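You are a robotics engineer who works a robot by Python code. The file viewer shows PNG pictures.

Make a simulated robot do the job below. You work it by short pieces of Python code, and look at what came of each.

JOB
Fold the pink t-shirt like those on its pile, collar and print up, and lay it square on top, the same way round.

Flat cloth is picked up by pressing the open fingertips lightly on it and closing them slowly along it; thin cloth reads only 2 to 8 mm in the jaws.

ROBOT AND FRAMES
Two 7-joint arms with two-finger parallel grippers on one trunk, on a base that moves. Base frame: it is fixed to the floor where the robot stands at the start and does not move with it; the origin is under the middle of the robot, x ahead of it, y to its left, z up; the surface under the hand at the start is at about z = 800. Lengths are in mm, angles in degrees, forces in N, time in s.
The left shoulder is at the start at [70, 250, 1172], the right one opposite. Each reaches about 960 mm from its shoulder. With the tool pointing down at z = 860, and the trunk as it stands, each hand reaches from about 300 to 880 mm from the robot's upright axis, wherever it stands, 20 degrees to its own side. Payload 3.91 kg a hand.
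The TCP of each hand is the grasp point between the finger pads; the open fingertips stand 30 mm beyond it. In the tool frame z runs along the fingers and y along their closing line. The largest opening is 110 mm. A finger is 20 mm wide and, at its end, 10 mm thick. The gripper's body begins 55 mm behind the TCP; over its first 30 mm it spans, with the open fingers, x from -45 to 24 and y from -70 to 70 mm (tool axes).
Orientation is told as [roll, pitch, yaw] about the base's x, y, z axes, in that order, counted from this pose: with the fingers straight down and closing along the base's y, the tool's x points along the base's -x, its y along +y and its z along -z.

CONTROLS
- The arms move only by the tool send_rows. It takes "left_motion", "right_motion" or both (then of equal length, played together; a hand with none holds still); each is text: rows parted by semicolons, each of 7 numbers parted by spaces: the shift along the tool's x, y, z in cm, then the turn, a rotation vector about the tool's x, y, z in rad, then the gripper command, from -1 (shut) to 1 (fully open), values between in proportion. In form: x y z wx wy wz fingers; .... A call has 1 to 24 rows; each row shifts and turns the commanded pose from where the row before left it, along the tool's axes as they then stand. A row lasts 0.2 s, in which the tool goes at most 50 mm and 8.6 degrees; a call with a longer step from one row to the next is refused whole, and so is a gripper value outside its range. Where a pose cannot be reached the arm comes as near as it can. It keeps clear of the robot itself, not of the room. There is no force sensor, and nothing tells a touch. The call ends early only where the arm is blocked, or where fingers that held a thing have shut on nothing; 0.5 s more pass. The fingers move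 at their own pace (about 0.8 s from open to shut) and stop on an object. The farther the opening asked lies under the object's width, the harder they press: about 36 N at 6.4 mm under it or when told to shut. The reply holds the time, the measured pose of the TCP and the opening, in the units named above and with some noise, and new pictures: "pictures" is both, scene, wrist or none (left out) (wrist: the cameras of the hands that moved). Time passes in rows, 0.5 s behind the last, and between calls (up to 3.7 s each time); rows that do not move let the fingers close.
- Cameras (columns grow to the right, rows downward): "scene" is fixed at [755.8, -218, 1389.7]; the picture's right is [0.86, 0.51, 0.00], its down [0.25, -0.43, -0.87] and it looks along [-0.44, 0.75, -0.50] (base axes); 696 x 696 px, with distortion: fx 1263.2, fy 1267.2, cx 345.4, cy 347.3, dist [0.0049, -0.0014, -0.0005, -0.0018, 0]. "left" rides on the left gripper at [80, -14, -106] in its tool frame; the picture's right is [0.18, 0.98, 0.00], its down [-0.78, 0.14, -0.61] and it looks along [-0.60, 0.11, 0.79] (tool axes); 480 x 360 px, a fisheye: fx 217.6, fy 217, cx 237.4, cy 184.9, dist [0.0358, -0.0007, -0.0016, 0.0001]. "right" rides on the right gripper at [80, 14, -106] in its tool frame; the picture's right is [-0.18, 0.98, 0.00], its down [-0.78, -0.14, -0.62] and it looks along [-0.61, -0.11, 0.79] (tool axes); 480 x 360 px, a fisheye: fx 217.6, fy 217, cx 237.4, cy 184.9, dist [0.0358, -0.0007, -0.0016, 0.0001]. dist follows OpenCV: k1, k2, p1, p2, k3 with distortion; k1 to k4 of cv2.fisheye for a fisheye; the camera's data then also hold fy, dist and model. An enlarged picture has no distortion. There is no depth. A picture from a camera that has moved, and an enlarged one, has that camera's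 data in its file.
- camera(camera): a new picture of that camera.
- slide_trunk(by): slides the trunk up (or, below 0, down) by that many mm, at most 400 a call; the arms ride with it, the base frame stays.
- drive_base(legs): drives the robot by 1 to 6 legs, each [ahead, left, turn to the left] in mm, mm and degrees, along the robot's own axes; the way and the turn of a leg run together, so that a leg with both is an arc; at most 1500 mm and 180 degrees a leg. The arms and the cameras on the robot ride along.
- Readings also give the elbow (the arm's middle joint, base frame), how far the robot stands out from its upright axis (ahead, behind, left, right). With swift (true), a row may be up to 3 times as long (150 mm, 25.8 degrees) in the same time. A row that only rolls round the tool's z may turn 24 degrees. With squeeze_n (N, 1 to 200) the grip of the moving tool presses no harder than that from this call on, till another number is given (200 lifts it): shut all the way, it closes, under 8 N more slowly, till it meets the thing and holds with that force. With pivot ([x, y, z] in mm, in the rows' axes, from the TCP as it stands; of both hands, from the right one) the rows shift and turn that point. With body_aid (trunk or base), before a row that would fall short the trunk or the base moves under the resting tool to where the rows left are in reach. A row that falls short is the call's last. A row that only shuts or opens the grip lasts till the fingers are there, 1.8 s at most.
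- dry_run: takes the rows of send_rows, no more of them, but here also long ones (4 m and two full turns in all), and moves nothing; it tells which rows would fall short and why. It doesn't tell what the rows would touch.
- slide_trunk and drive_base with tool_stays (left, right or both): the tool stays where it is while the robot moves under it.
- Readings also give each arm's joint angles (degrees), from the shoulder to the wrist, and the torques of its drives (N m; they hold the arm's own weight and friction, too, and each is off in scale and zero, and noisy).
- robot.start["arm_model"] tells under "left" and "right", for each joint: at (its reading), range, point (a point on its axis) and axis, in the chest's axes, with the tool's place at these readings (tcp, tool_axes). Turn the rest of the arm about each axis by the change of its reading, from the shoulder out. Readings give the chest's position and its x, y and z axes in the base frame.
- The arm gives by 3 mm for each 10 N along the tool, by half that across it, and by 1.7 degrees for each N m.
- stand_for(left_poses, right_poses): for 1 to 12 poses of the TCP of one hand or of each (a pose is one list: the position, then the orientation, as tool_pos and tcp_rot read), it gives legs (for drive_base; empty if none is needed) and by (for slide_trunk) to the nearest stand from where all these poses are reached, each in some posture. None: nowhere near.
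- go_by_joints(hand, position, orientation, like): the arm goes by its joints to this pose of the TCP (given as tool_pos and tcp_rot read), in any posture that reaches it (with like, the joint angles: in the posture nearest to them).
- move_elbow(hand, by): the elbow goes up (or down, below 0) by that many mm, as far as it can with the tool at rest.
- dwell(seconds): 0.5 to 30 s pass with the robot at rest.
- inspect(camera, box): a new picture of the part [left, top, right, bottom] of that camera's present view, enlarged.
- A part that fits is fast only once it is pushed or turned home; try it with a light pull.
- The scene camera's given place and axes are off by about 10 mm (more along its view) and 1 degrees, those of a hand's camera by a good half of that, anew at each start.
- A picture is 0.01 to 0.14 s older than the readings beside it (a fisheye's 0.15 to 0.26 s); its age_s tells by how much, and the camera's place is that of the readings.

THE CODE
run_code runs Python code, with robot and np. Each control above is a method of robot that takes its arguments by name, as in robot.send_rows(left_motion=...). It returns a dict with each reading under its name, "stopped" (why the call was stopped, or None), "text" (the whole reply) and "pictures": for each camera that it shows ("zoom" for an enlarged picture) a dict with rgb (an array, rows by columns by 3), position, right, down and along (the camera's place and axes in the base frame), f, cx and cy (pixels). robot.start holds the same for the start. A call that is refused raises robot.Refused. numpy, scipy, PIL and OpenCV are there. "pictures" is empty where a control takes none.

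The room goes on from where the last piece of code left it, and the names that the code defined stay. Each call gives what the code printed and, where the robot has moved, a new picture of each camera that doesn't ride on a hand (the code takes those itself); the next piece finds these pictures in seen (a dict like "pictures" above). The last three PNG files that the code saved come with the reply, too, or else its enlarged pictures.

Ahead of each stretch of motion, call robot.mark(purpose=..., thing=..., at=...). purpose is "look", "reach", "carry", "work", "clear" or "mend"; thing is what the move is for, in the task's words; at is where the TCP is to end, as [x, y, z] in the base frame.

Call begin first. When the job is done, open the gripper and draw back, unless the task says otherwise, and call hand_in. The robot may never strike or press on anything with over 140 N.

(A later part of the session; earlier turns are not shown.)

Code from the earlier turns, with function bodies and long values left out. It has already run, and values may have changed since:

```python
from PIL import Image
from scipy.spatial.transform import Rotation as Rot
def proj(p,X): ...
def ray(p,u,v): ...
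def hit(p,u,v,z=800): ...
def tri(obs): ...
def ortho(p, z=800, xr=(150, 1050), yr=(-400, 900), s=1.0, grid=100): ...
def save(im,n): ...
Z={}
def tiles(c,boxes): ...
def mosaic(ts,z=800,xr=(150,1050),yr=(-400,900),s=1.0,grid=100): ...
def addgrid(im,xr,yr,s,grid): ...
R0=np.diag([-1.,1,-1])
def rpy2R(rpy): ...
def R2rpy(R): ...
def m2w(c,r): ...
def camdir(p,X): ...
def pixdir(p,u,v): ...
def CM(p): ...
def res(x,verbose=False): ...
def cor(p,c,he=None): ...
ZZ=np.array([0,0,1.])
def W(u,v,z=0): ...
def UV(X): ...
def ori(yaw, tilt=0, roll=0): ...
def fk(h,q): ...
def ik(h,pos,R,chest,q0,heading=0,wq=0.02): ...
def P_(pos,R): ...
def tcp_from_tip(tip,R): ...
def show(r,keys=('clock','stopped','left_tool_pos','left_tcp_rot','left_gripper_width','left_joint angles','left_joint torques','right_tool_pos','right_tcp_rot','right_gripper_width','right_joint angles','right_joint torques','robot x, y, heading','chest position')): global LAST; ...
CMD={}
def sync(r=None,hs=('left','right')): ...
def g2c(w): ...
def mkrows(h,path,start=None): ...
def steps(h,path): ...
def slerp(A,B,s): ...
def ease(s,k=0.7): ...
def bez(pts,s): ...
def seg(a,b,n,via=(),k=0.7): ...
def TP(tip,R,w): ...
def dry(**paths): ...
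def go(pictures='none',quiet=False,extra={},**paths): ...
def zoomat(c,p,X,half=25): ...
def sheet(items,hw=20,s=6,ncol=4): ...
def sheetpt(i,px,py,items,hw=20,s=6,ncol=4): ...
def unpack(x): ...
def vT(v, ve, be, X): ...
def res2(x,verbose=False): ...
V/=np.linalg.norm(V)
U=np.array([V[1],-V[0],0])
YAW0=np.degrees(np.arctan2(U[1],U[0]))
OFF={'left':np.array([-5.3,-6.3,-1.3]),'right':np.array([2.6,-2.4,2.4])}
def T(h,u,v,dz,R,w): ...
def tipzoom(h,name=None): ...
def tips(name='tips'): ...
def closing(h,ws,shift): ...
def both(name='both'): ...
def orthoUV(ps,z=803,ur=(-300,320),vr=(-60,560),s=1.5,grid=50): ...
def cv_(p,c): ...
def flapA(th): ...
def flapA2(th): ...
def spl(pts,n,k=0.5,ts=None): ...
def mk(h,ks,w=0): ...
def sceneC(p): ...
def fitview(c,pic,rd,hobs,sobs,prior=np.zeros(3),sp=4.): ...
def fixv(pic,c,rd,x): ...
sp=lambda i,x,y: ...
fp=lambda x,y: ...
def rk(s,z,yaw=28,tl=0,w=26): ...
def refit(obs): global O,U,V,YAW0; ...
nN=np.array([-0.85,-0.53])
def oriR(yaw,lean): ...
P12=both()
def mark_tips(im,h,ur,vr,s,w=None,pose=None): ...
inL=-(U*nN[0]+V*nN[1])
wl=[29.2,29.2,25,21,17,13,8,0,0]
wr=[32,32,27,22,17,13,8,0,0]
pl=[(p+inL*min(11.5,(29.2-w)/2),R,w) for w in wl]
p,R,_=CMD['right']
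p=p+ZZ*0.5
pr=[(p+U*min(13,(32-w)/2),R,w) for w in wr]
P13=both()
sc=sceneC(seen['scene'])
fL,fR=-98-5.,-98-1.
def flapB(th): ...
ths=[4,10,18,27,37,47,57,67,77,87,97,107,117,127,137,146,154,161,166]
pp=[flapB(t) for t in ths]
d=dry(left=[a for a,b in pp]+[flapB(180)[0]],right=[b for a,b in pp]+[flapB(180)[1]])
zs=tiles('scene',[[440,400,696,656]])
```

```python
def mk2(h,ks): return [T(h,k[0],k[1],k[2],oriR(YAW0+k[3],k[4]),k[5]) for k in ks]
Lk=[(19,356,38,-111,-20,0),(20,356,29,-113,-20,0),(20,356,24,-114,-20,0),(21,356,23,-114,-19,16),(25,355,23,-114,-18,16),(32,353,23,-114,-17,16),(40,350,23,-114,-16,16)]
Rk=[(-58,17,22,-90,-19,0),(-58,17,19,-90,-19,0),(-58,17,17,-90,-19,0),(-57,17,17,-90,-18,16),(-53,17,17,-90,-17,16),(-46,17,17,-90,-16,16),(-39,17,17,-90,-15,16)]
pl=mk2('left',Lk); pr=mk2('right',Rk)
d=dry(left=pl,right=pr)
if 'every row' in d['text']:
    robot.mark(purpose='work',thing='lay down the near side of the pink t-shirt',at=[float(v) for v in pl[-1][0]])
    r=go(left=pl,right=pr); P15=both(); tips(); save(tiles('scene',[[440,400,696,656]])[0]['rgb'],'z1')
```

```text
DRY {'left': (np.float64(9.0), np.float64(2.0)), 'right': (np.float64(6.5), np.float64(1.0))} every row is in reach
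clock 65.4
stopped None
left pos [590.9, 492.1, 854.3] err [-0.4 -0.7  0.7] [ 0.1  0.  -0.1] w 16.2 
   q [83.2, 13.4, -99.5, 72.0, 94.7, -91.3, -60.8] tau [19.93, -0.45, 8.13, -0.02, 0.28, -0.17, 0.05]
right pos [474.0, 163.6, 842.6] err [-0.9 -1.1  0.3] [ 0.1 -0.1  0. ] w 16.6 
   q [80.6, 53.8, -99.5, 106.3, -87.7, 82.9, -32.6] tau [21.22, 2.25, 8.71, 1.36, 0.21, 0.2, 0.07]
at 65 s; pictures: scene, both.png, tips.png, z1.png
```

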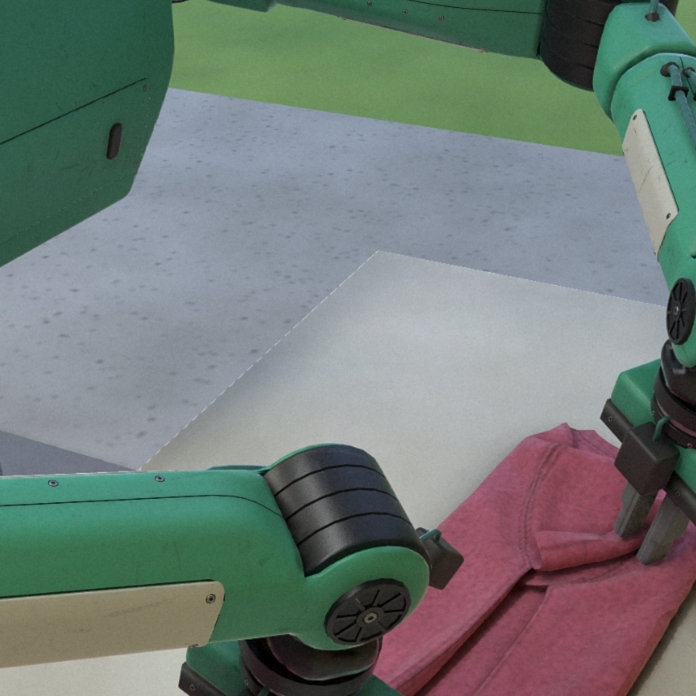

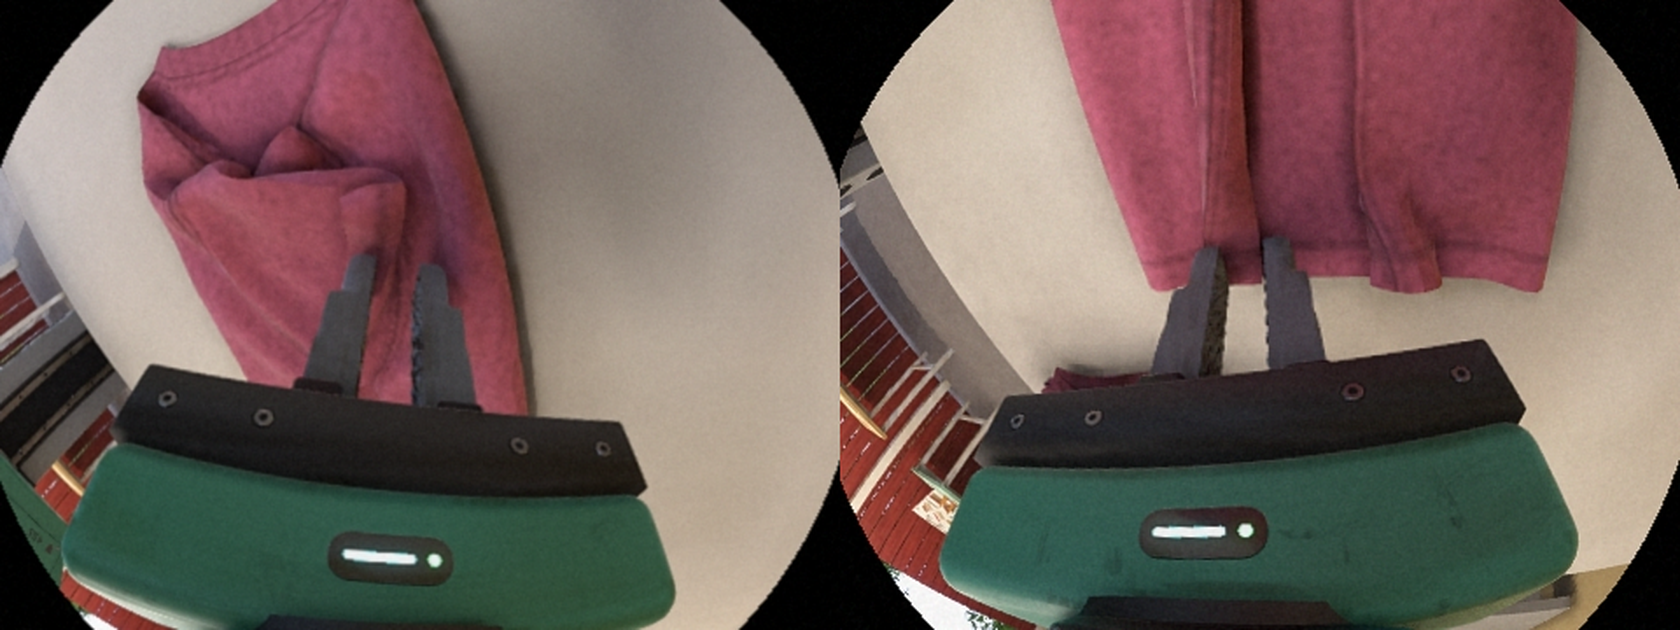

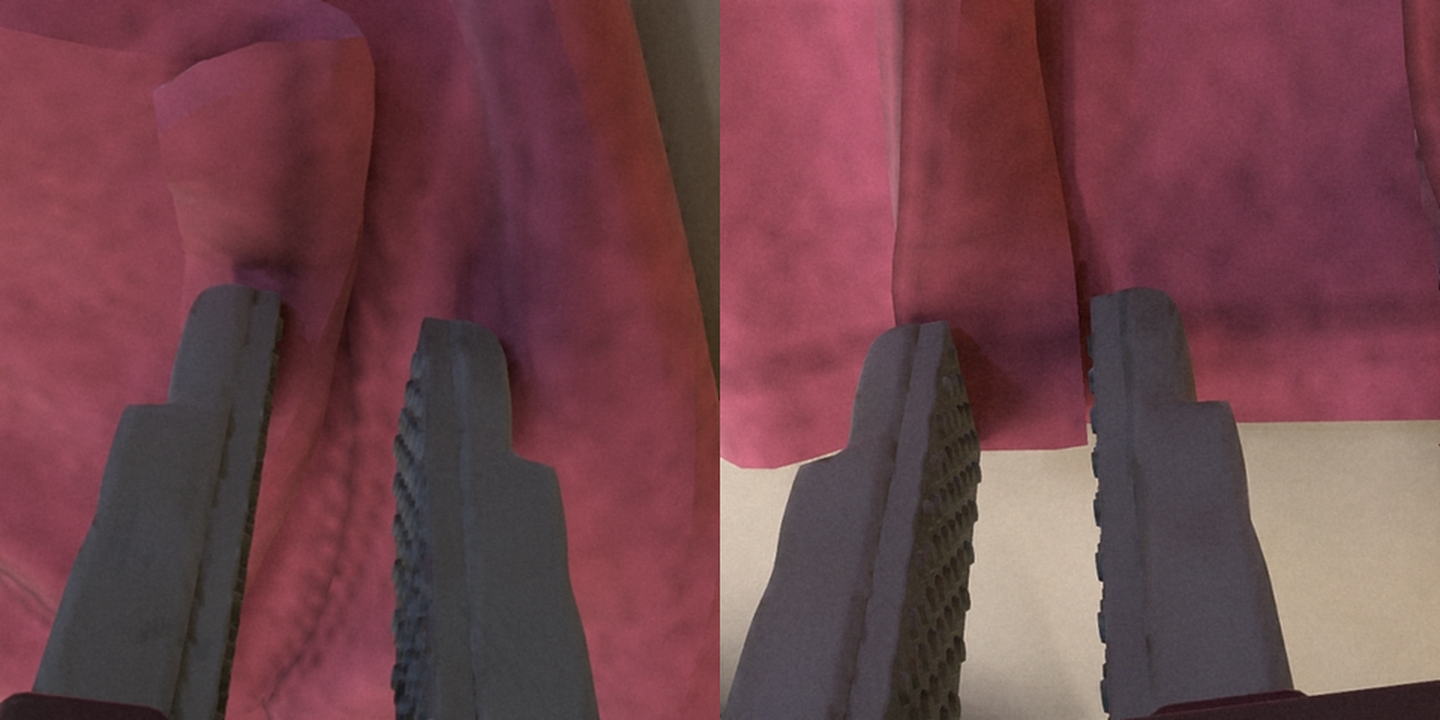

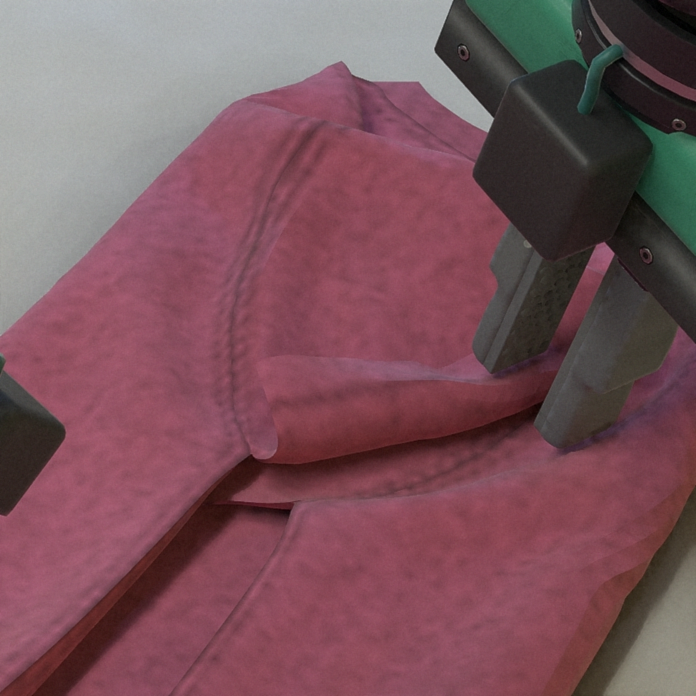

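```python
zs=tiles('scene',[[500,480,696,620]]); sc=sceneC(zs[0])
a=mark_tips(orthoUV([sc,sceneC(seen['scene'])],z=822,ur=(-120,100),vr=(240,500),s=2.6,grid=20),'left',(-120,100),(240,500),2.6)
b=mark_tips(orthoUV([cv_(P15['left'],'left')],z=820,ur=(-120,100),vr=(240,500),s=2.6,grid=20),'left',(-120,100),(240,500),2.6)
c=mark_tips(orthoUV([cv_(P15['right'],'right')],z=813,ur=(-120,100),vr=(-30,110),s=2.6,grid=20),'right',(-120,100),(-30,110),2.6)
save(np.hstack([a,b,c]),'o')
```

```text
at 65 s; pictures: o.png
```

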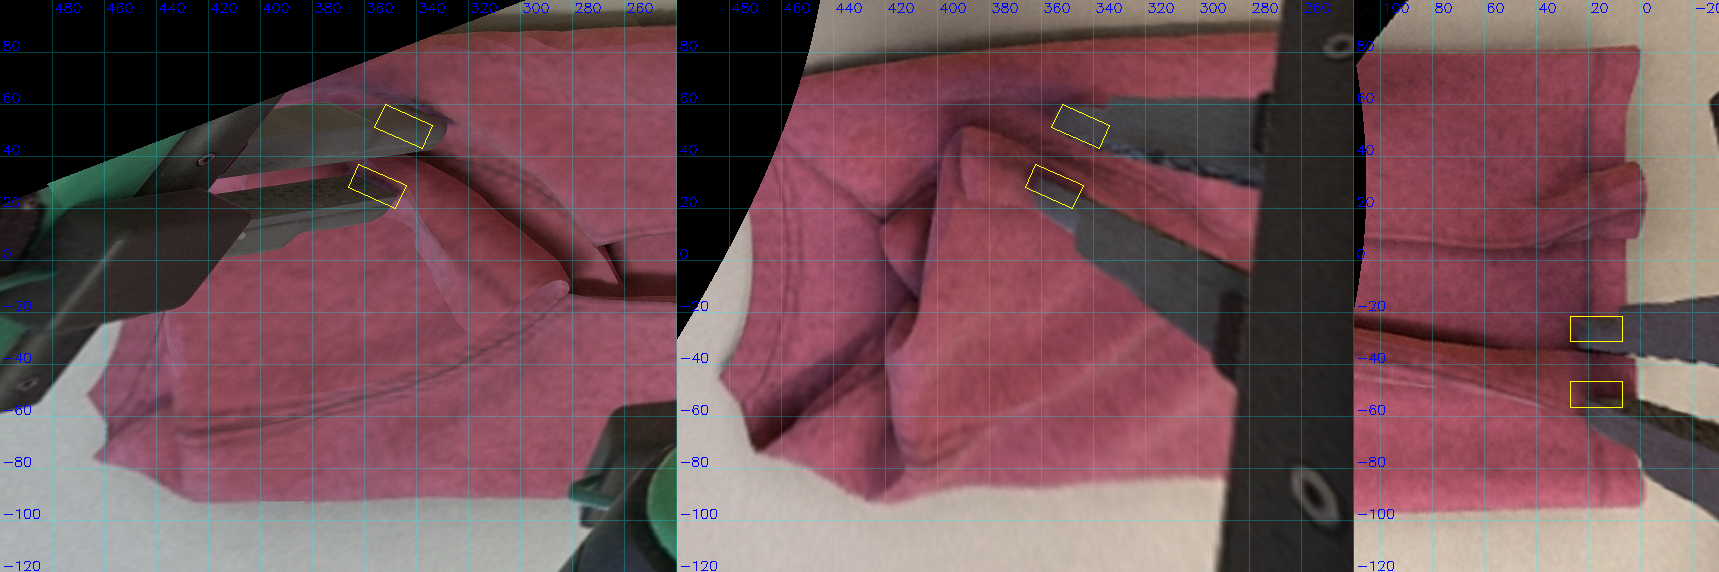

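```python
dl=np.array([0.88,-0.47]); pL=np.array([-3,346.])
def lk(s,z,ln=10,w=22): q=pL+dl*(s+w/2); return (q[0],q[1],z,-118,ln,w)
def rk2(u,z,v=48,ln=10,w=22): return (u+w/2,v,z,-90,ln,w)
Lk=[(33,349,31,-115,-9,19),(20,345,33,-116,-2,22),lk(3,28,5),lk(0,21.5),lk(8,20.5),lk(20,20.5),lk(32,20.5),lk(44,20.5),lk(55,21),lk(65,24),lk(73,33),lk(78,48,6)]
Rk=[(-43,23,25,-90,-8,19),(-48,36,27,-90,-1,22),rk2(-62,22,45,5),rk2(-63,15.5),rk2(-56,15),rk2(-46,15),rk2(-36,15),rk2(-26,15),rk2(-17,16),rk2(-10,21),rk2(-5,31),rk2(-2,47,48,6)]
pl=mk2('left',Lk); pr=mk2('right',Rk)
tl=T('left',45,300,135,oriR(YAW0-85,0),32); tr=T('right',25,45,125,oriR(YAW0-55,0),32)
pl+=seg(pl[-1],tl,6,k=0.2); pr+=seg(pr[-1],tr,6,k=0.2)
d=dry(left=pl,right=pr)
if 'every row' in d['text']:
    robot.mark(purpose='work',thing='smooth the near side of the pink t-shirt',at=[float(v) for v in pl[-1][0]])
    r=go(left=pl,right=pr); P16=both(); RD16=r
    save(np.hstack([orthoUV([cv_(P16[c],c)],z=808,ur=(-160,160),vr=(-60,540),s=1.4,grid=50) for c in P16]),'o')
```

```text
DRY {'left': (np.float64(16.8), np.float64(7.3)), 'right': (np.float64(17.1), np.float64(7.0))} every row is in reach
clock 69.5
stopped None
left pos [584.9, 445.9, 966.5] err [ 0.  -0.6 -0.3] [-0.1 -0.  -0.2] w 31.7 
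   q [91.1, 16.2, -93.3, 85.7, 91.1, -86.8, -21.3] tau [19.28, -0.18, 8.99, -0.63, 0.27, -0.1, 0.08]
right pos [532.1, 186.4, 951.7] err [-1.1 -1.6  0.4] [ 0.1 -0.   0. ] w 32.4 
   q [91.1, 52.0, -95.5, 108.6, -91.0, 85.2, -62.9] tau [21.43, 0.01, 9.53, -1.43, 0.08, 0.04, 0.09]
at 70 s; pictures: scene, both.png, o.png
```

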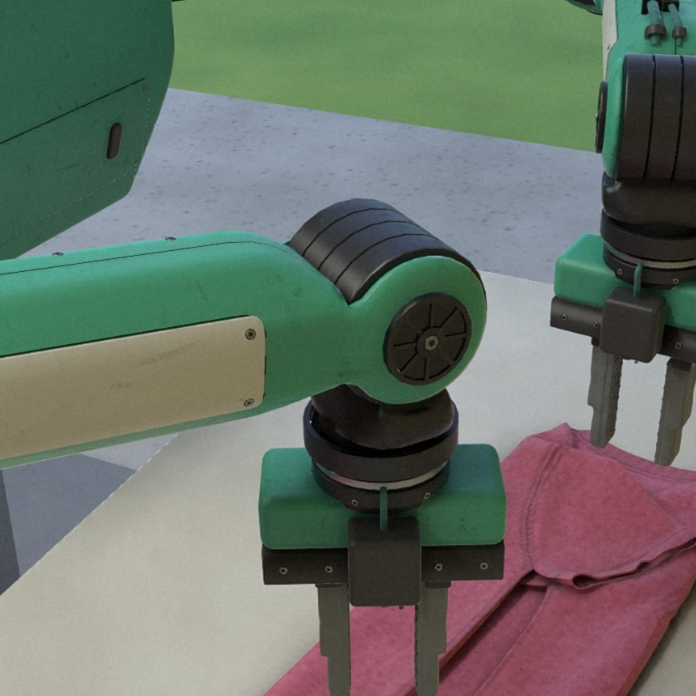

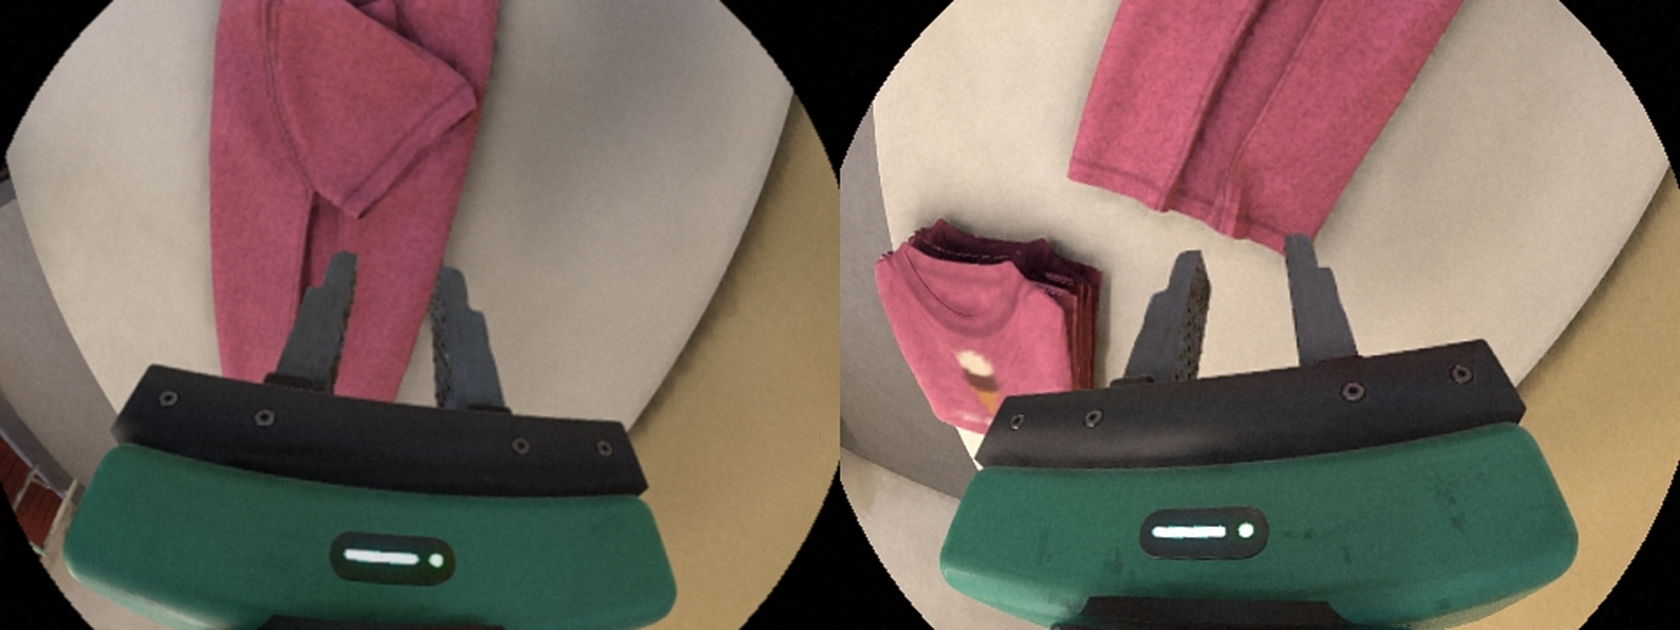

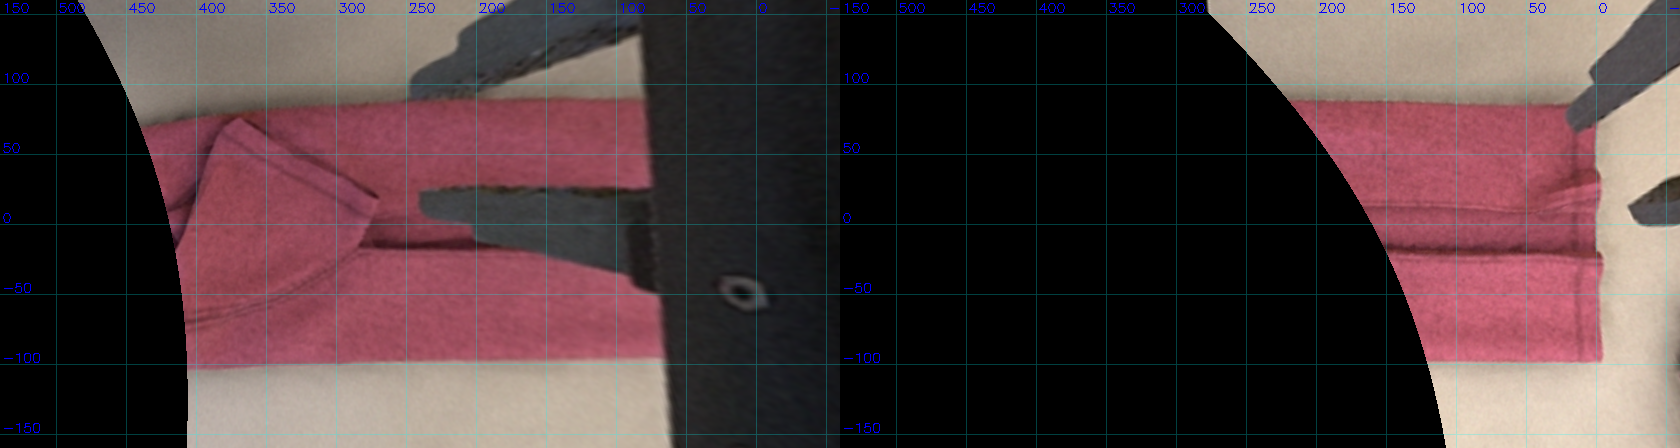

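```python
zs=tiles('scene',[[480,400,696,616]]); save(zs[0]['rgb'],'z1')
zl=tiles('left',[[100,0,300,130],[180,0,320,80],[60,0,220,70]])
save(orthoUV([cv_(z,'left') for z in zl+[P16['left']]],z=808,ur=(-130,130),vr=(230,540),s=3,grid=20),'o')
zr=tiles('right',[[10,110,170,270]]); Z['pile16']=zr[0]
Image.fromarray(zr[0]['rgb'][::-1,::-1]).resize((900,900),Image.LANCZOS).save('z2.png')
```

```text
at 70 s; pictures: z1.png, o.png, z2.png
```

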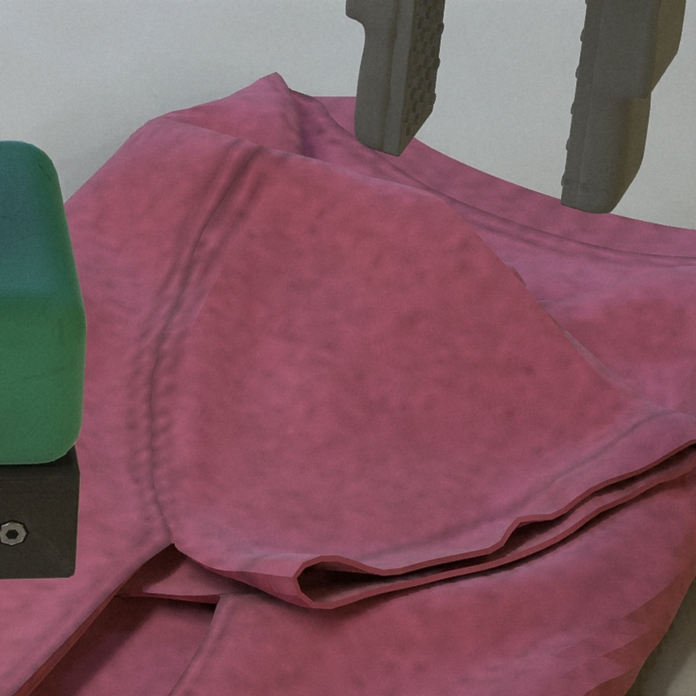

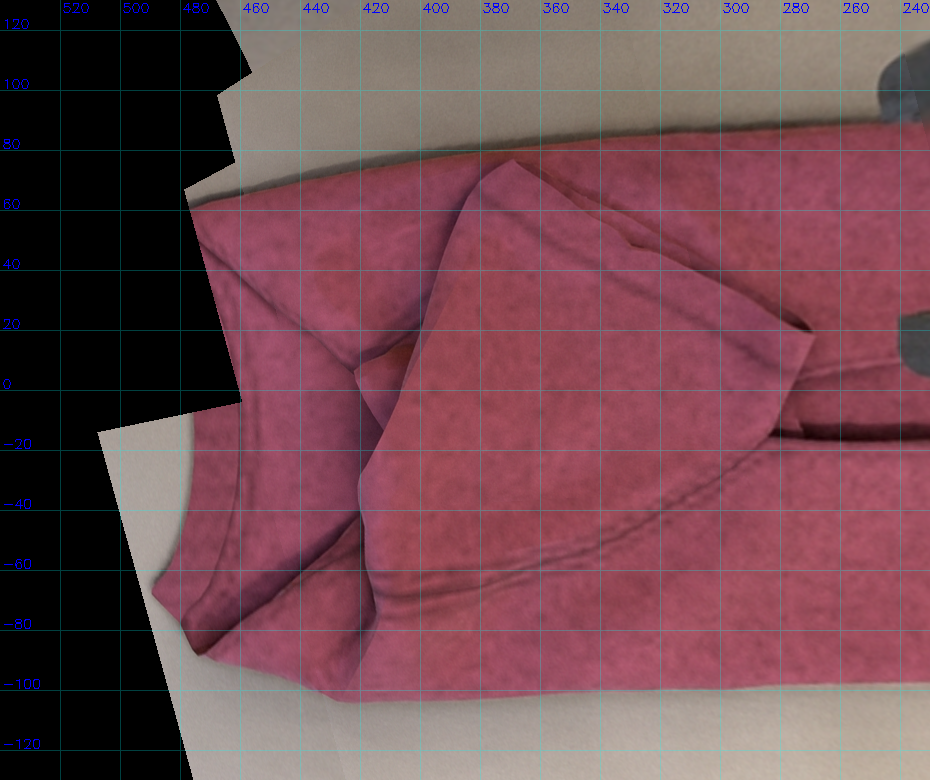

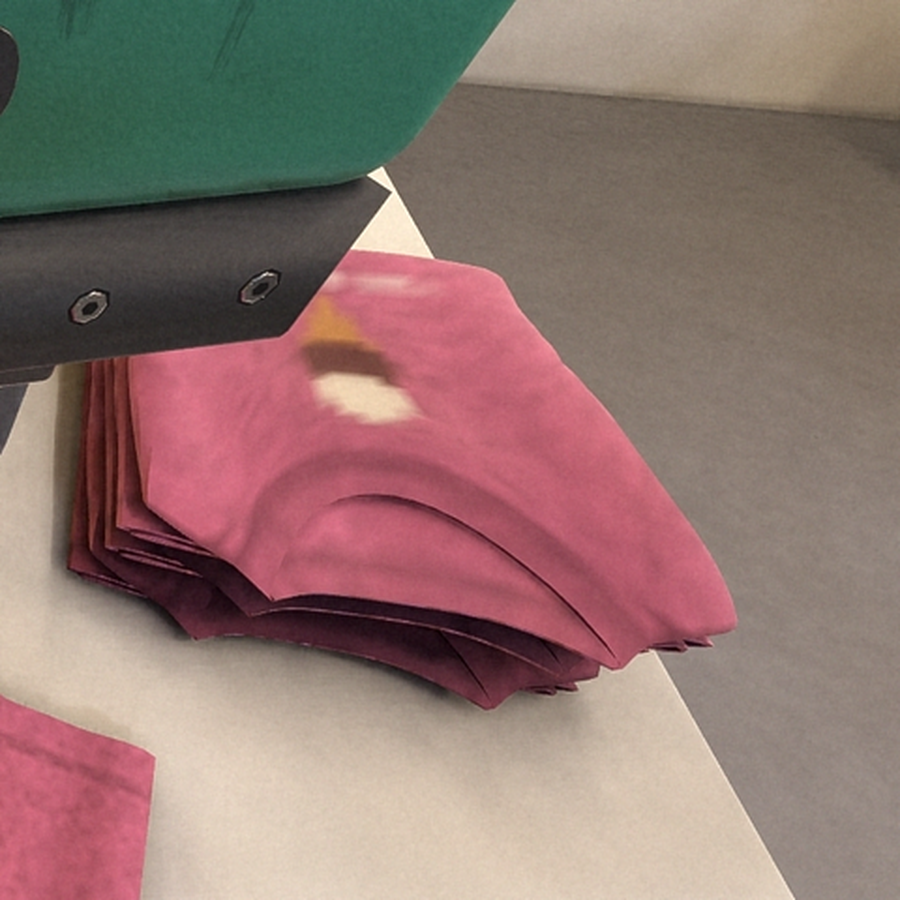

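```python
def oriH(yaw,tilt,lean):
    # closing line across the edge; lean>0: fingers point to the hand's +y (left at yaw 0)
    return Rot.from_euler('z',yaw,degrees=True).as_matrix()@Rot.from_euler('y',-tilt,degrees=True).as_matrix()@Rot.from_euler('x',lean,degrees=True).as_matrix()@R0
print(oriH(0,8,20)[:,2])
K3={'left':[(-75,20,5,8,5),(-75,245,195,8,-8),(-75,450,25,8,-22),(-75,250,5,8,22)],'right':[(62,20,5,-8,5),(62,245,195,-8,-8),(62,450,25,-8,-22),(62,250,5,-8,22)]}
def segdist(a,b,c,d):
    s=np.linspace(0,1,21)[:,None]; A=a+(b-a)*s; B=c+(d-c)*s; return np.linalg.norm(A[:,None]-B[None],axis=-1).min()
for chest in ([5,510,1171],[10,490,1171]):
    print(chest); res_={}
    for h in K3:
        q=np.array(LAST[h+'_joint angles']); res_[h]=[]
        for u,v,z,tl,ln in K3[h]:
            p,R,_=T(h,u,v,z,oriH(YAW0,tl,ln),0); q,e_,mg=ik(h,p,R,np.array(chest,float),q,heading=0.8); pts=fk(h,q)[2]; res_[h].append(pts); print(' ',h,q.round(0),round(e_,1),round(mg))
    print([round(segdist(a[3],a[5],b[3],b[5])) for a,b in zip(res_['left'],res_['right'])])
robot.mark(purpose='reach',thing='hem of the pink t-shirt',at=[float(v) for v in T('right',62,20,5,R0,0)[0]])
before=LAST
r=robot.drive_base(legs=[[31,70,0]]); show(r)
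```

```text
[ 0.13  0.34 -0.93]
[5, 510, 1171]
  left [ 66. -23. -90.  70.  58. -90.  87.] 48.8 0
  left [ 86.   8. -80. 107.  80. -93.  92.] 0.0 22
  left [ 66.  46. -85. 120.  70. -64.  66.] 0.0 24
  left [  81.   -9. -106.   87.   76.  -98.   95.] 0.0 14
  right [  79.   58.  -97.   94.  -88.   76. -139.] 0.0 33
  right [ 102.   28. -102.   91.  -75.   94. -113.] 0.0 21
  right [  85.  -12. -110.   51.  -83.   96. -114.] 0.0 11
  right [  76.   40.  -96.   93.  -82.   62. -126.] 0.0 46
[175, 172, 169, 158]
[10, 490, 1171]
  left [ 66. -23. -90.  70.  58. -93.  87.] 31.9 0
  left [ 85.  10. -79. 110.  81. -93.  92.] 0.0 22
  left [ 65.  49. -85. 122.  71. -63.  64.] 0.0 22
  left [  82.   -6. -107.   91.   76.  -97.   97.] 0.0 17
  right [  79.   57.  -98.   95.  -88.   76. -136.] 0.0 36
  right [ 102.   26. -102.   91.  -75.   94. -111.] 0.0 21
  right [  84.  -14. -109.   48.  -83.   97. -114.] 0.0 9
  right [  75.   38.  -95.   93.  -83.   62. -123.] 0.0 49
[164, 174, 169, 162]
clock 71.2
stopped None
left_tool_pos [614.7, 516.4, 966.4]
left_tcp_rot [0.0, -0.1, -90.1]
left_gripper_width 31.7
left_joint angles [91.1, 16.2, -93.3, 85.7, 91.1, -86.9, -21.4]
left_joint torques [18.92, -0.45, 9.15, -1.59, 0.14, -0.07, -0.02]
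right_tool_pos [561.8, 256.7, 951.8]
right_tcp_rot [0.1, 0.1, -59.9]
right_gripper_width 32.4
right_joint angles [91.1, 52.0, -95.5, 108.6, -91.1, 85.2, -62.7]
right_joint torques [21.13, -0.1, 9.62, 0.22, 0.03, -0.03, 0.18]
robot x, y, heading [4.6, 507.0, 0.6]
chest position [6.8, 505.2, 1171.1]
at 71 s; pictures: scene
```

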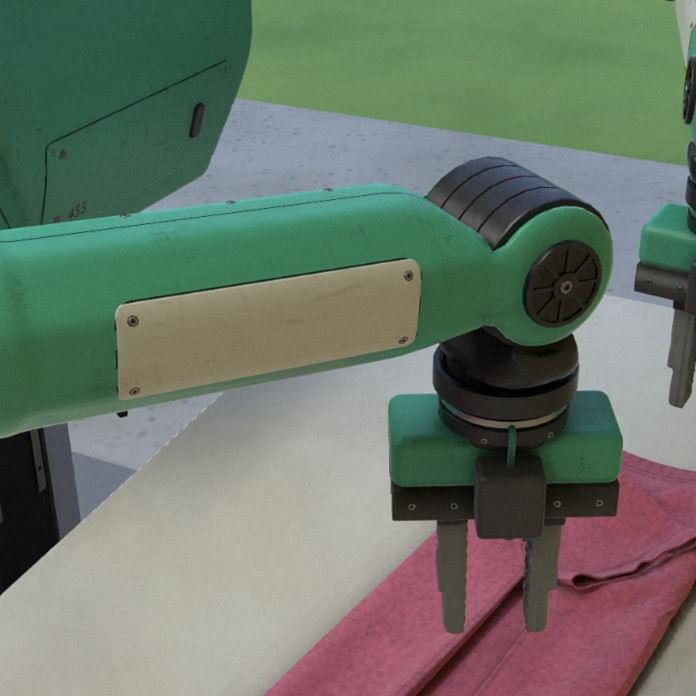

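```python
sync()
K3={'left':[(-75,18,5,5,0),(-75,450,25,8,-18)],'right':[(62,18,5,-10,0),(62,450,25,-5,-15)]}
PS={h:[T(h,u,v,z,oriH(YAW0,tl,ln),0) for u,v,z,tl,ln in K3[h]] for h in K3}
print(robot.stand_for(left_poses=[P_(p,R) for p,R,_ in PS['left']],right_poses=[P_(p,R) for p,R,_ in PS['right']])['text'])
ql=np.array([66,-20,-90,70,58,-90,87.]); qr=np.array([85,-12,-110,51,-83,96,-114.])
for cx,cy,hd,cz in [(5,507,0.6,1171),(5,507,0.6,1100),(5,507,0.6,1260),(5,507,-5,1171),(5,507,-8,1171),(5,507,-8,1100),(5,450,0.6,1171),(5,450,0.6,1100),(5,470,-3,1171),(5,430,0.6,1171)]:
    a=ik('left',*PS['left'][0][:2],np.array([cx,cy,cz],float),ql,heading=hd); b=ik('right',*PS['right'][1][:2],np.array([cx,cy,cz],float),qr,heading=hd)
    print(cx,cy,hd,cz,a[0].round(0),round(a[1],1),'|',b[0].round(0),round(b[1],1))
```

```text
legs: [[75.0, -75.0, 0.0]]
by: 0.0
5 507 0.6 1171 [ 67. -23. -90.  68.  62. -87.  85.] 31.8 | [  86.   -7. -107.   59.  -85.   89. -109.] 0.0
5 507 0.6 1100 [ 78. -23. -90.  71.  73. -87.  88.] 31.4 | [  93.   -6. -106.   63.  -80.   92. -109.] 0.0
5 507 0.6 1260 [ 56. -23. -90.  62.  51. -83.  81.] 35.3 | [  76.   -9. -108.   51.  -92.   85. -112.] 0.0
5 507 -5 1171 [ 69. -23. -90.  64.  64. -88.  87.] 0.0 | [  83.  -15. -105.   51.  -88.   92. -114.] 0.0
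5 507 -8 1171 [ 69. -19. -90.  67.  64. -89.  89.] 0.0 | [  82.  -19. -103.   46.  -91.   93. -117.] 0.0
5 507 -8 1100 [ 77. -19. -88.  70.  72. -91.  92.] 0.0 | [  89.  -18. -103.   50.  -84.   96. -116.] 0.0
5 450 0.6 1171 [ 68. -20. -91.  72.  64. -89.  87.] 0.0 | [  83.  -16. -104.   47.  -88.   92. -112.] 0.0
5 450 0.6 1100 [ 77. -20. -89.  75.  72. -92.  89.] 0.0 | [  90.  -15. -104.   51.  -81.   95. -111.] 0.0
5 470 -3 1171 [ 69. -19. -91.  71.  64. -89.  88.] 0.0 | [  82.  -18. -103.   46.  -89.   93. -115.] 0.0
5 430 0.6 1171 [ 69. -17. -91.  76.  64. -90.  88.] 0.0 | [  81.  -20. -103.   41.  -89.   93. -114.] 0.0
at 71 s; pictures: scene
```

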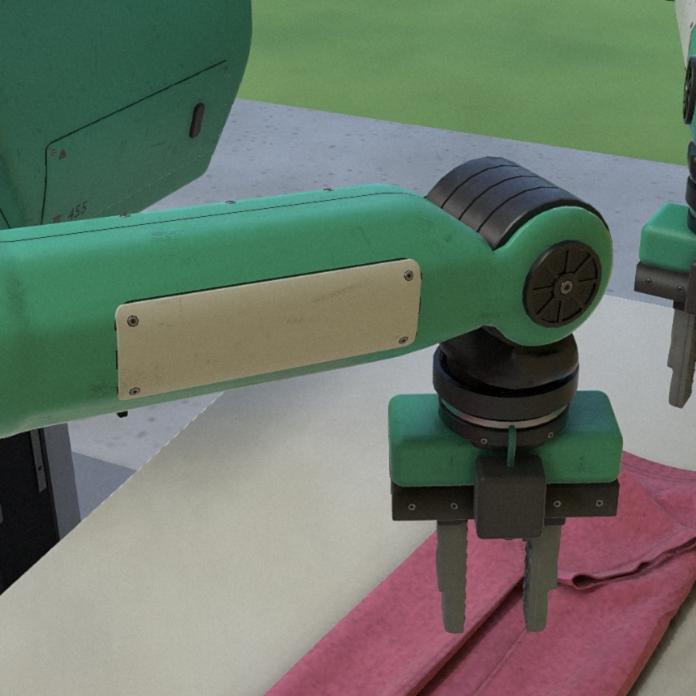

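```python
r=robot.drive_base(legs=[[0,-8,-8]]); show(r); sync()
uL,uR=-74.,62.
def hemfold(s):
    # s 0..1 along a rounded triangle
    ph=np.pi*s; c,sn=np.cos(ph),np.sin(ph); k=(abs(c)**1.25+abs(sn)**1.25)**(-1/1.25)
    Rr=207+(203-207)*s; v=245-Rr*k*c; z=6+20*s+0.90*Rr*k*sn; ln=-16*max(0,(s-0.3)/0.7)
    return T('left',uL-2*s,v,z,oriH(YAW0,6,ln),0),T('right',uR-2*s,v,z,oriH(YAW0,-9+2*s,ln),0)
aL=T('left',uL,22,32,oriH(YAW0,6,0),36); aR=T('right',uR,22,32,oriH(YAW0,-9,0),36)
pl=seg(CMD['left'],aL,16,via=[aL[0]+ZZ*90+V*40],k=0.4); pr=seg(CMD['right'],aR,16,via=[aR[0]+ZZ*90],k=0.4)
dry(left=pl,right=pr)
ff=[hemfold(s) for s in np.linspace(0,1,9)]
dry(left=pl[1::2]+[a for a,b in ff],right=pr[1::2]+[b for a,b in ff]);
```

```text
clock 72.6
stopped None
left_tool_pos [610.1, 423.1, 966.3]
left_tcp_rot [0.0, 0.0, -98.0]
left_gripper_width 31.7
left_joint angles [91.1, 16.2, -93.3, 85.7, 91.1, -86.9, -21.4]
left_joint torques [19.08, -0.46, 9.25, -1.24, 0.16, -0.07, 0.03]
right_tool_pos [521.6, 173.5, 951.9]
right_tcp_rot [0.1, 0.1, -67.8]
right_gripper_width 32.4
right_joint angles [91.1, 52.0, -95.5, 108.6, -91.1, 85.2, -62.8]
right_joint torques [21.17, -1.37, 8.52, 0.13, 0.19, 0.04, 0.12]
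robot x, y, heading [-0.4, 497.6, -7.1]
chest position [6.4, 496.5, 1171.1]
DRY {'left': (np.float64(28.4), np.float64(7.1)), 'right': (np.float64(9.5), np.float64(4.9))} every row is in reach
DRY {'left': (np.float64(79.8), np.float64(14.2)), 'right': (np.float64(79.9), np.float64(9.6))} every row is in reach
at 73 s; pictures: scene
```

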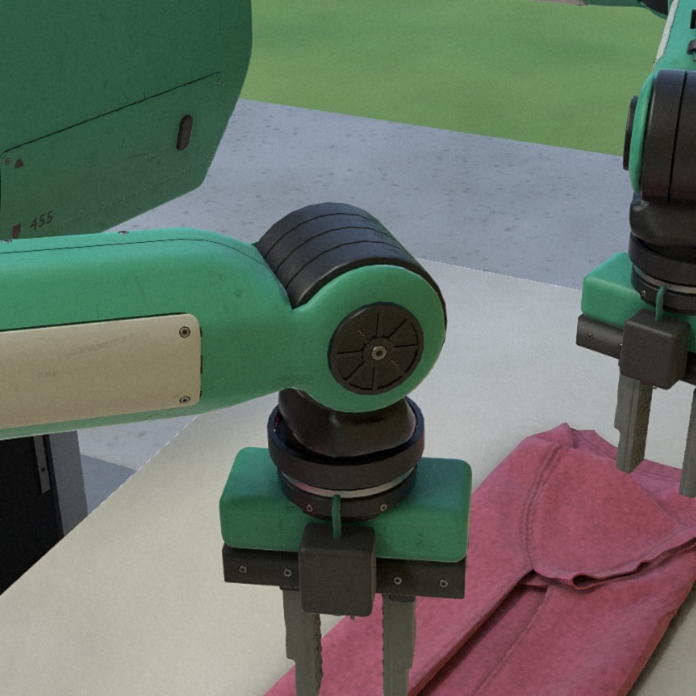

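```python
def handsph(h,w=40):
    S=[]
    for y in np.linspace(-50,50,6): S+=[(0,y,-68,27),(0,y*0.85,-88,27)]
    for z in (-45,-25,-5,20):
        for sg in (1,-1): S.append((0,sg*(w/2+6),z,12))
    S+=[(-28,0,-62,22),(-28,0,-85,22),(0,0,-120,40),(0,0,-145,42),(0,0,-190,58)]
    cy=-14 if h=='left' else 14
    S+=[(88,cy,-116,23),(65,cy*0.7,-126,12),(48,cy*0.4,-132,12),(85,cy,-148,10),(60,cy,-152,10)]
    return np.array(S,float)
def gap(a,b):
    A=handsph('left',a[2]);B=handsph('right',b[2]); pa=a[0]+A[:,:3]@a[1].T; pb=b[0]+B[:,:3]@b[1].T
    return (np.linalg.norm(pa[:,None]-pb[None],axis=-1)-A[:,3][:,None]-B[:,3][None]).min()
print([round(gap(a,b)) for a,b in zip(pl,pr)],[round(gap(a,b)) for a,b in ff])
if min(gap(a,b) for a,b in zip(pl,pr))>12:
    robot.mark(purpose='reach',thing='hem corners of the pink t-shirt',at=[float(v) for v in aL[0]])
    r=go(left=pl,right=pr); P17=both(); RD17=r
    ims=[]
    for h in P17:
        ur,vr=(-160,130),(-60,200); ims.append(mark_tips(orthoUV([cv_(P17[h],h)],z=808,ur=ur,vr=vr,s=2.8,grid=20),h,ur,vr,2.8))
    save(np.hstack(ims),'o')
```

```text
[108, 88, 66, 44, 24, 5, -9, -15, -13, -7, -1, 5, 9, 12, 13, 13] [13, 12, 12, 11, 10, 9, 7, 6, 5]
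at 73 s; pictures: none, as the robot has not moved
```

```python
uL,uR=-78.,66.; tL,tR=8.,-12.
def hemfold(s):
    ph=np.pi*s; c,sn=np.cos(ph),np.sin(ph); k=(abs(c)**1.25+abs(sn)**1.25)**(-1/1.25)
    Rr=207+(203-207)*s; v=245-Rr*k*c; z=6+20*s+0.90*Rr*k*sn; ln=-16*max(0,(s-0.3)/0.7)
    return T('left',uL-3*s,v,z,oriH(YAW0,tL+2*s,ln),0),T('right',uR-3*s,v,z,oriH(YAW0,tR+1*s,ln),0)
ff=[hemfold(s) for s in np.linspace(0,1,9)]
aL=T('left',uL,22,32,oriH(YAW0,tL,0),36); aR=T('right',uR,22,32,oriH(YAW0,tR,0),36)
pl=seg(CMD['left'],aL,16,via=[aL[0]+ZZ*90+V*110-U*25],k=0.4)
pr=seg(CMD['right'],aR,11,via=[aR[0]+ZZ*90+U*10],k=0.4); pr+=[pr[-1]]*5
g=[round(gap(a,b)) for a,b in zip(pl,pr)]; print(g,[round(gap(a,b)) for a,b in ff])
d=dry(left=pl[1::2]+[a for a,b in ff],right=pr[1::2]+[b for a,b in ff]); print(steps('left',pl),steps('right',pr))
if min(g)>18 and 'every row' in d['text']:
    robot.mark(purpose='reach',thing='hem corners of the pink t-shirt',at=[float(v) for v in aL[0]])
    r=go(left=pl,right=pr); P17=both(); RD17=r
    ims=[]
    for h in P17:
        ur,vr=(-160,130),(-60,200); ims.append(mark_tips(orthoUV([cv_(P17[h],h)],z=808,ur=ur,vr=vr,s=2.8,grid=20),h,ur,vr,2.8))
    save(np.hstack(ims),'o')
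```

```text
[112, 96, 81, 67, 57, 49, 45, 42, 39, 37, 34, 30, 28, 28, 29, 32] [32, 32, 32, 32, 31, 31, 30, 30, 29]
DRY {'left': (np.float64(79.8), np.float64(14.2)), 'right': (np.float64(79.9), np.float64(14.1))} every row is in reach
(np.float64(26.2), np.float64(7.2)) (np.float64(13.7), np.float64(7.1))
clock 76.4
stopped None
left pos [435.2, 180.6, 863.9] err [-0.1  0.7  0.4] [-0.2  0.2 -0. ] w 34.9 
   q [81.4, -18.2, -99.2, 73.8, 75.8, -82.0, 96.7] tau [15.1, -2.14, 8.5, 0.63, 0.03, 0.02, 0.06]
right pos [579.3, 162.3, 858.1] err [0.9 1.1 0.5] [ 0.   0.2 -0.1] w 35.3 
   q [83.3, 41.2, -98.2, 85.3, -86.1, 86.1, -138.5] tau [25.2, 1.05, 9.34, 0.45, 0.09, 0.25, 0.32]
at 76 s; pictures: scene, both.png, o.png
```

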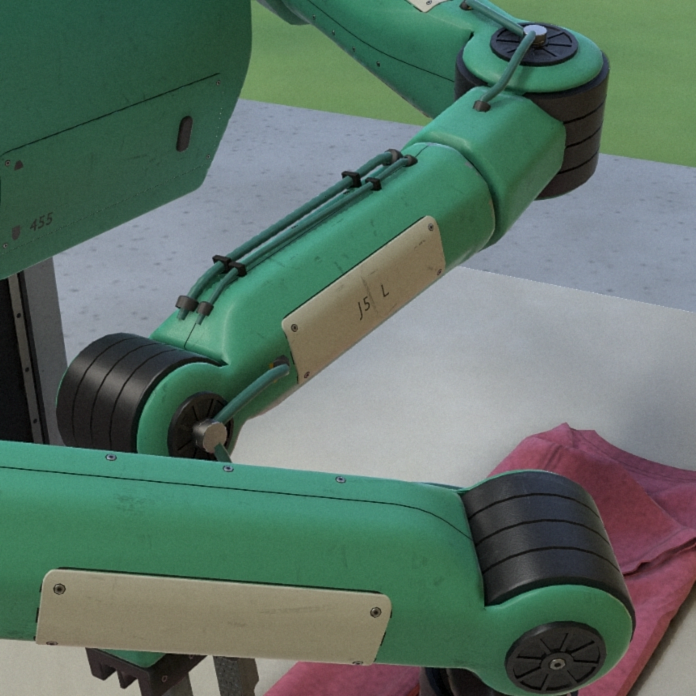

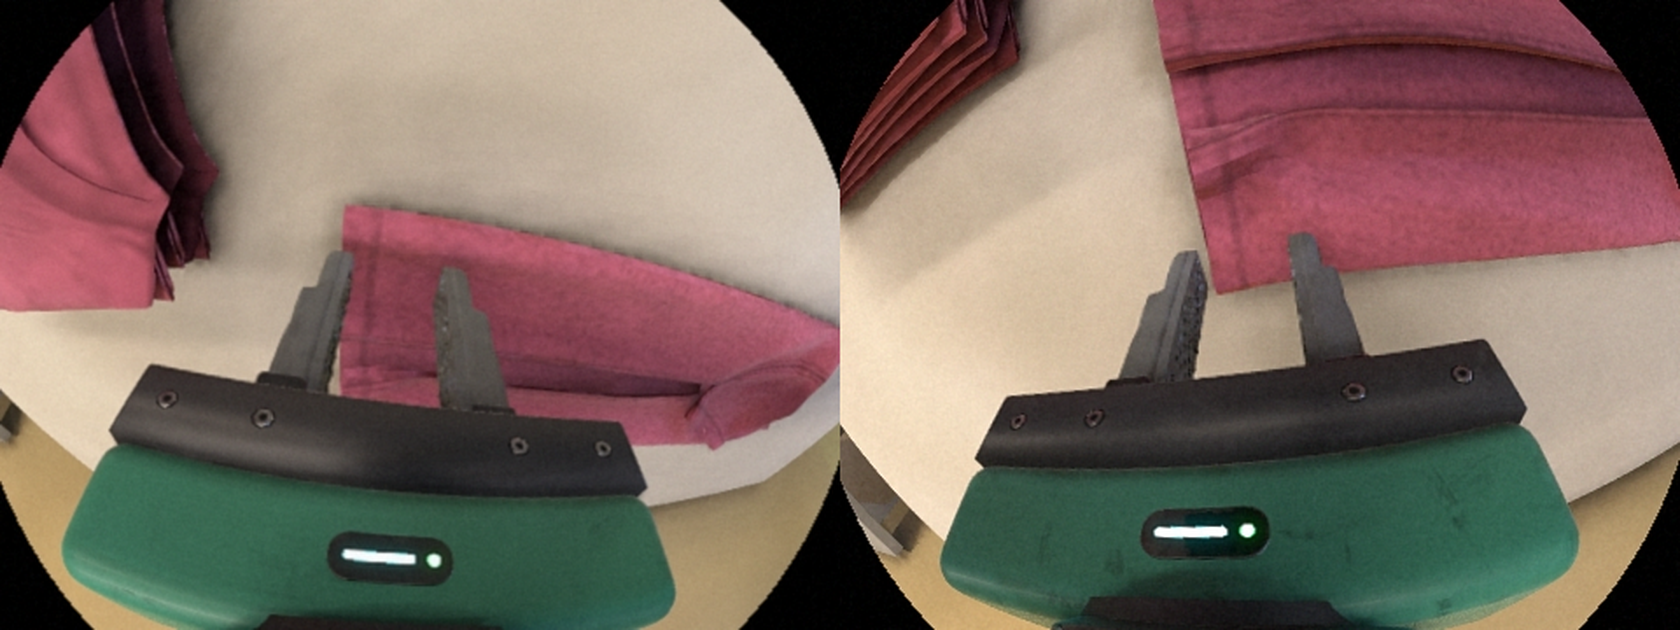

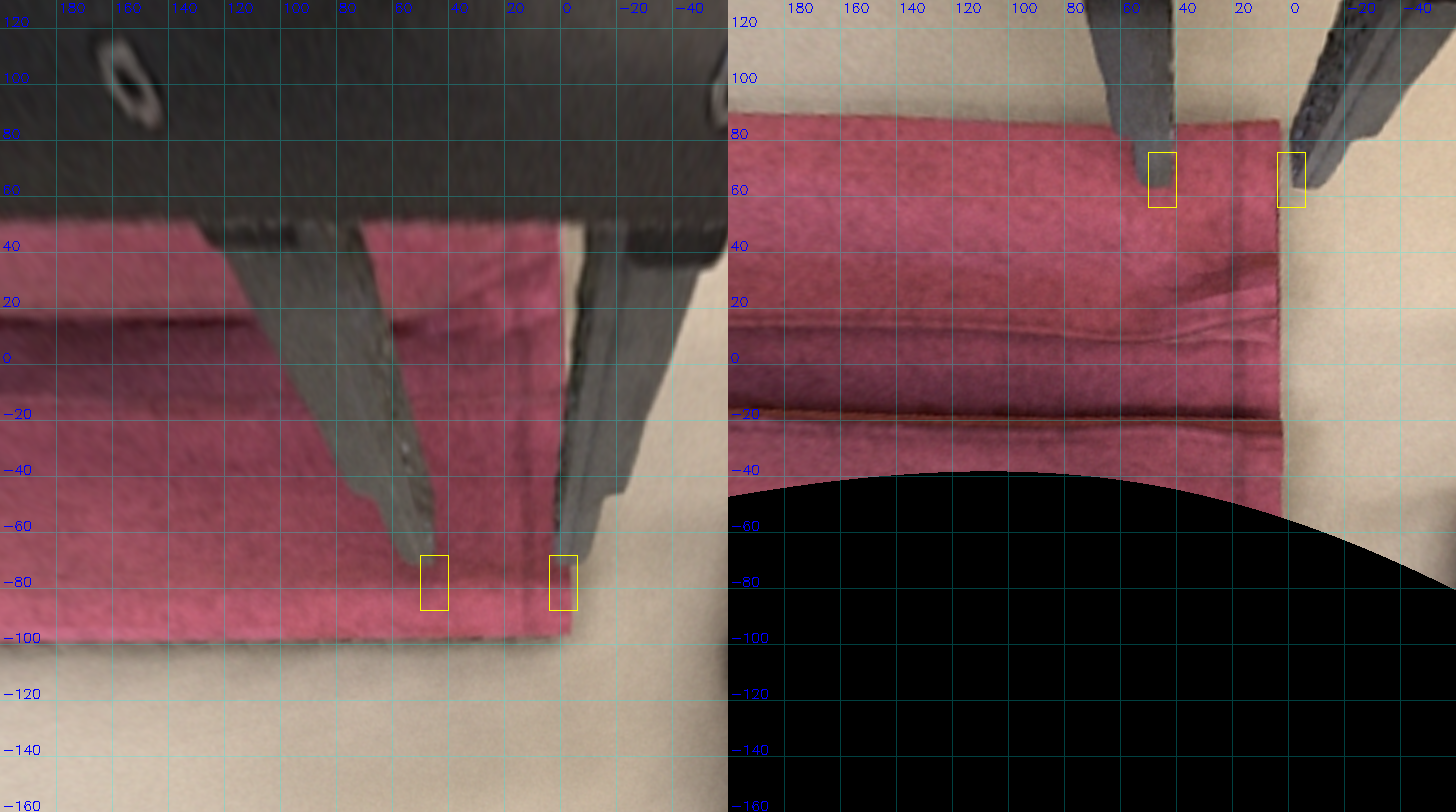

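```python
OFF['left']=OFF['left']+V*3.0; OFF['right']=OFF['right']-V*3.5
bL=T('left',uL,24.5,4.5,oriH(YAW0,tL,0),35); bR=T('right',uR-1,24,5,oriH(YAW0,tR,0),35.3)
r=go(left=seg(CMD['left'],bL,5,via=[bL[0]+ZZ*16]),right=seg(CMD['right'],bR,5,via=[bR[0]+ZZ*16])); tips();
```

```text
clock 77.7
stopped None
left pos [434.1, 180.4, 837.7] err [-1.2  1.   1.7] [-0.3  0.1 -0.1] w 34.9 
   q [79.0, -18.6, -100.9, 72.3, 74.0, -80.3, 96.3] tau [14.59, -2.79, 7.57, 0.3, 0.21, -0.03, -0.02]
right pos [578.8, 167.7, 832.9] err [0.9 1.  2.3] [ 0.   0.2 -0.1] w 35.3 
   q [81.2, 40.1, -98.7, 84.1, -87.4, 84.0, -138.6] tau [23.37, -0.03, 7.4, -0.11, 0.21, -0.04, 0.25]
at 78 s; pictures: scene, tips.png
```

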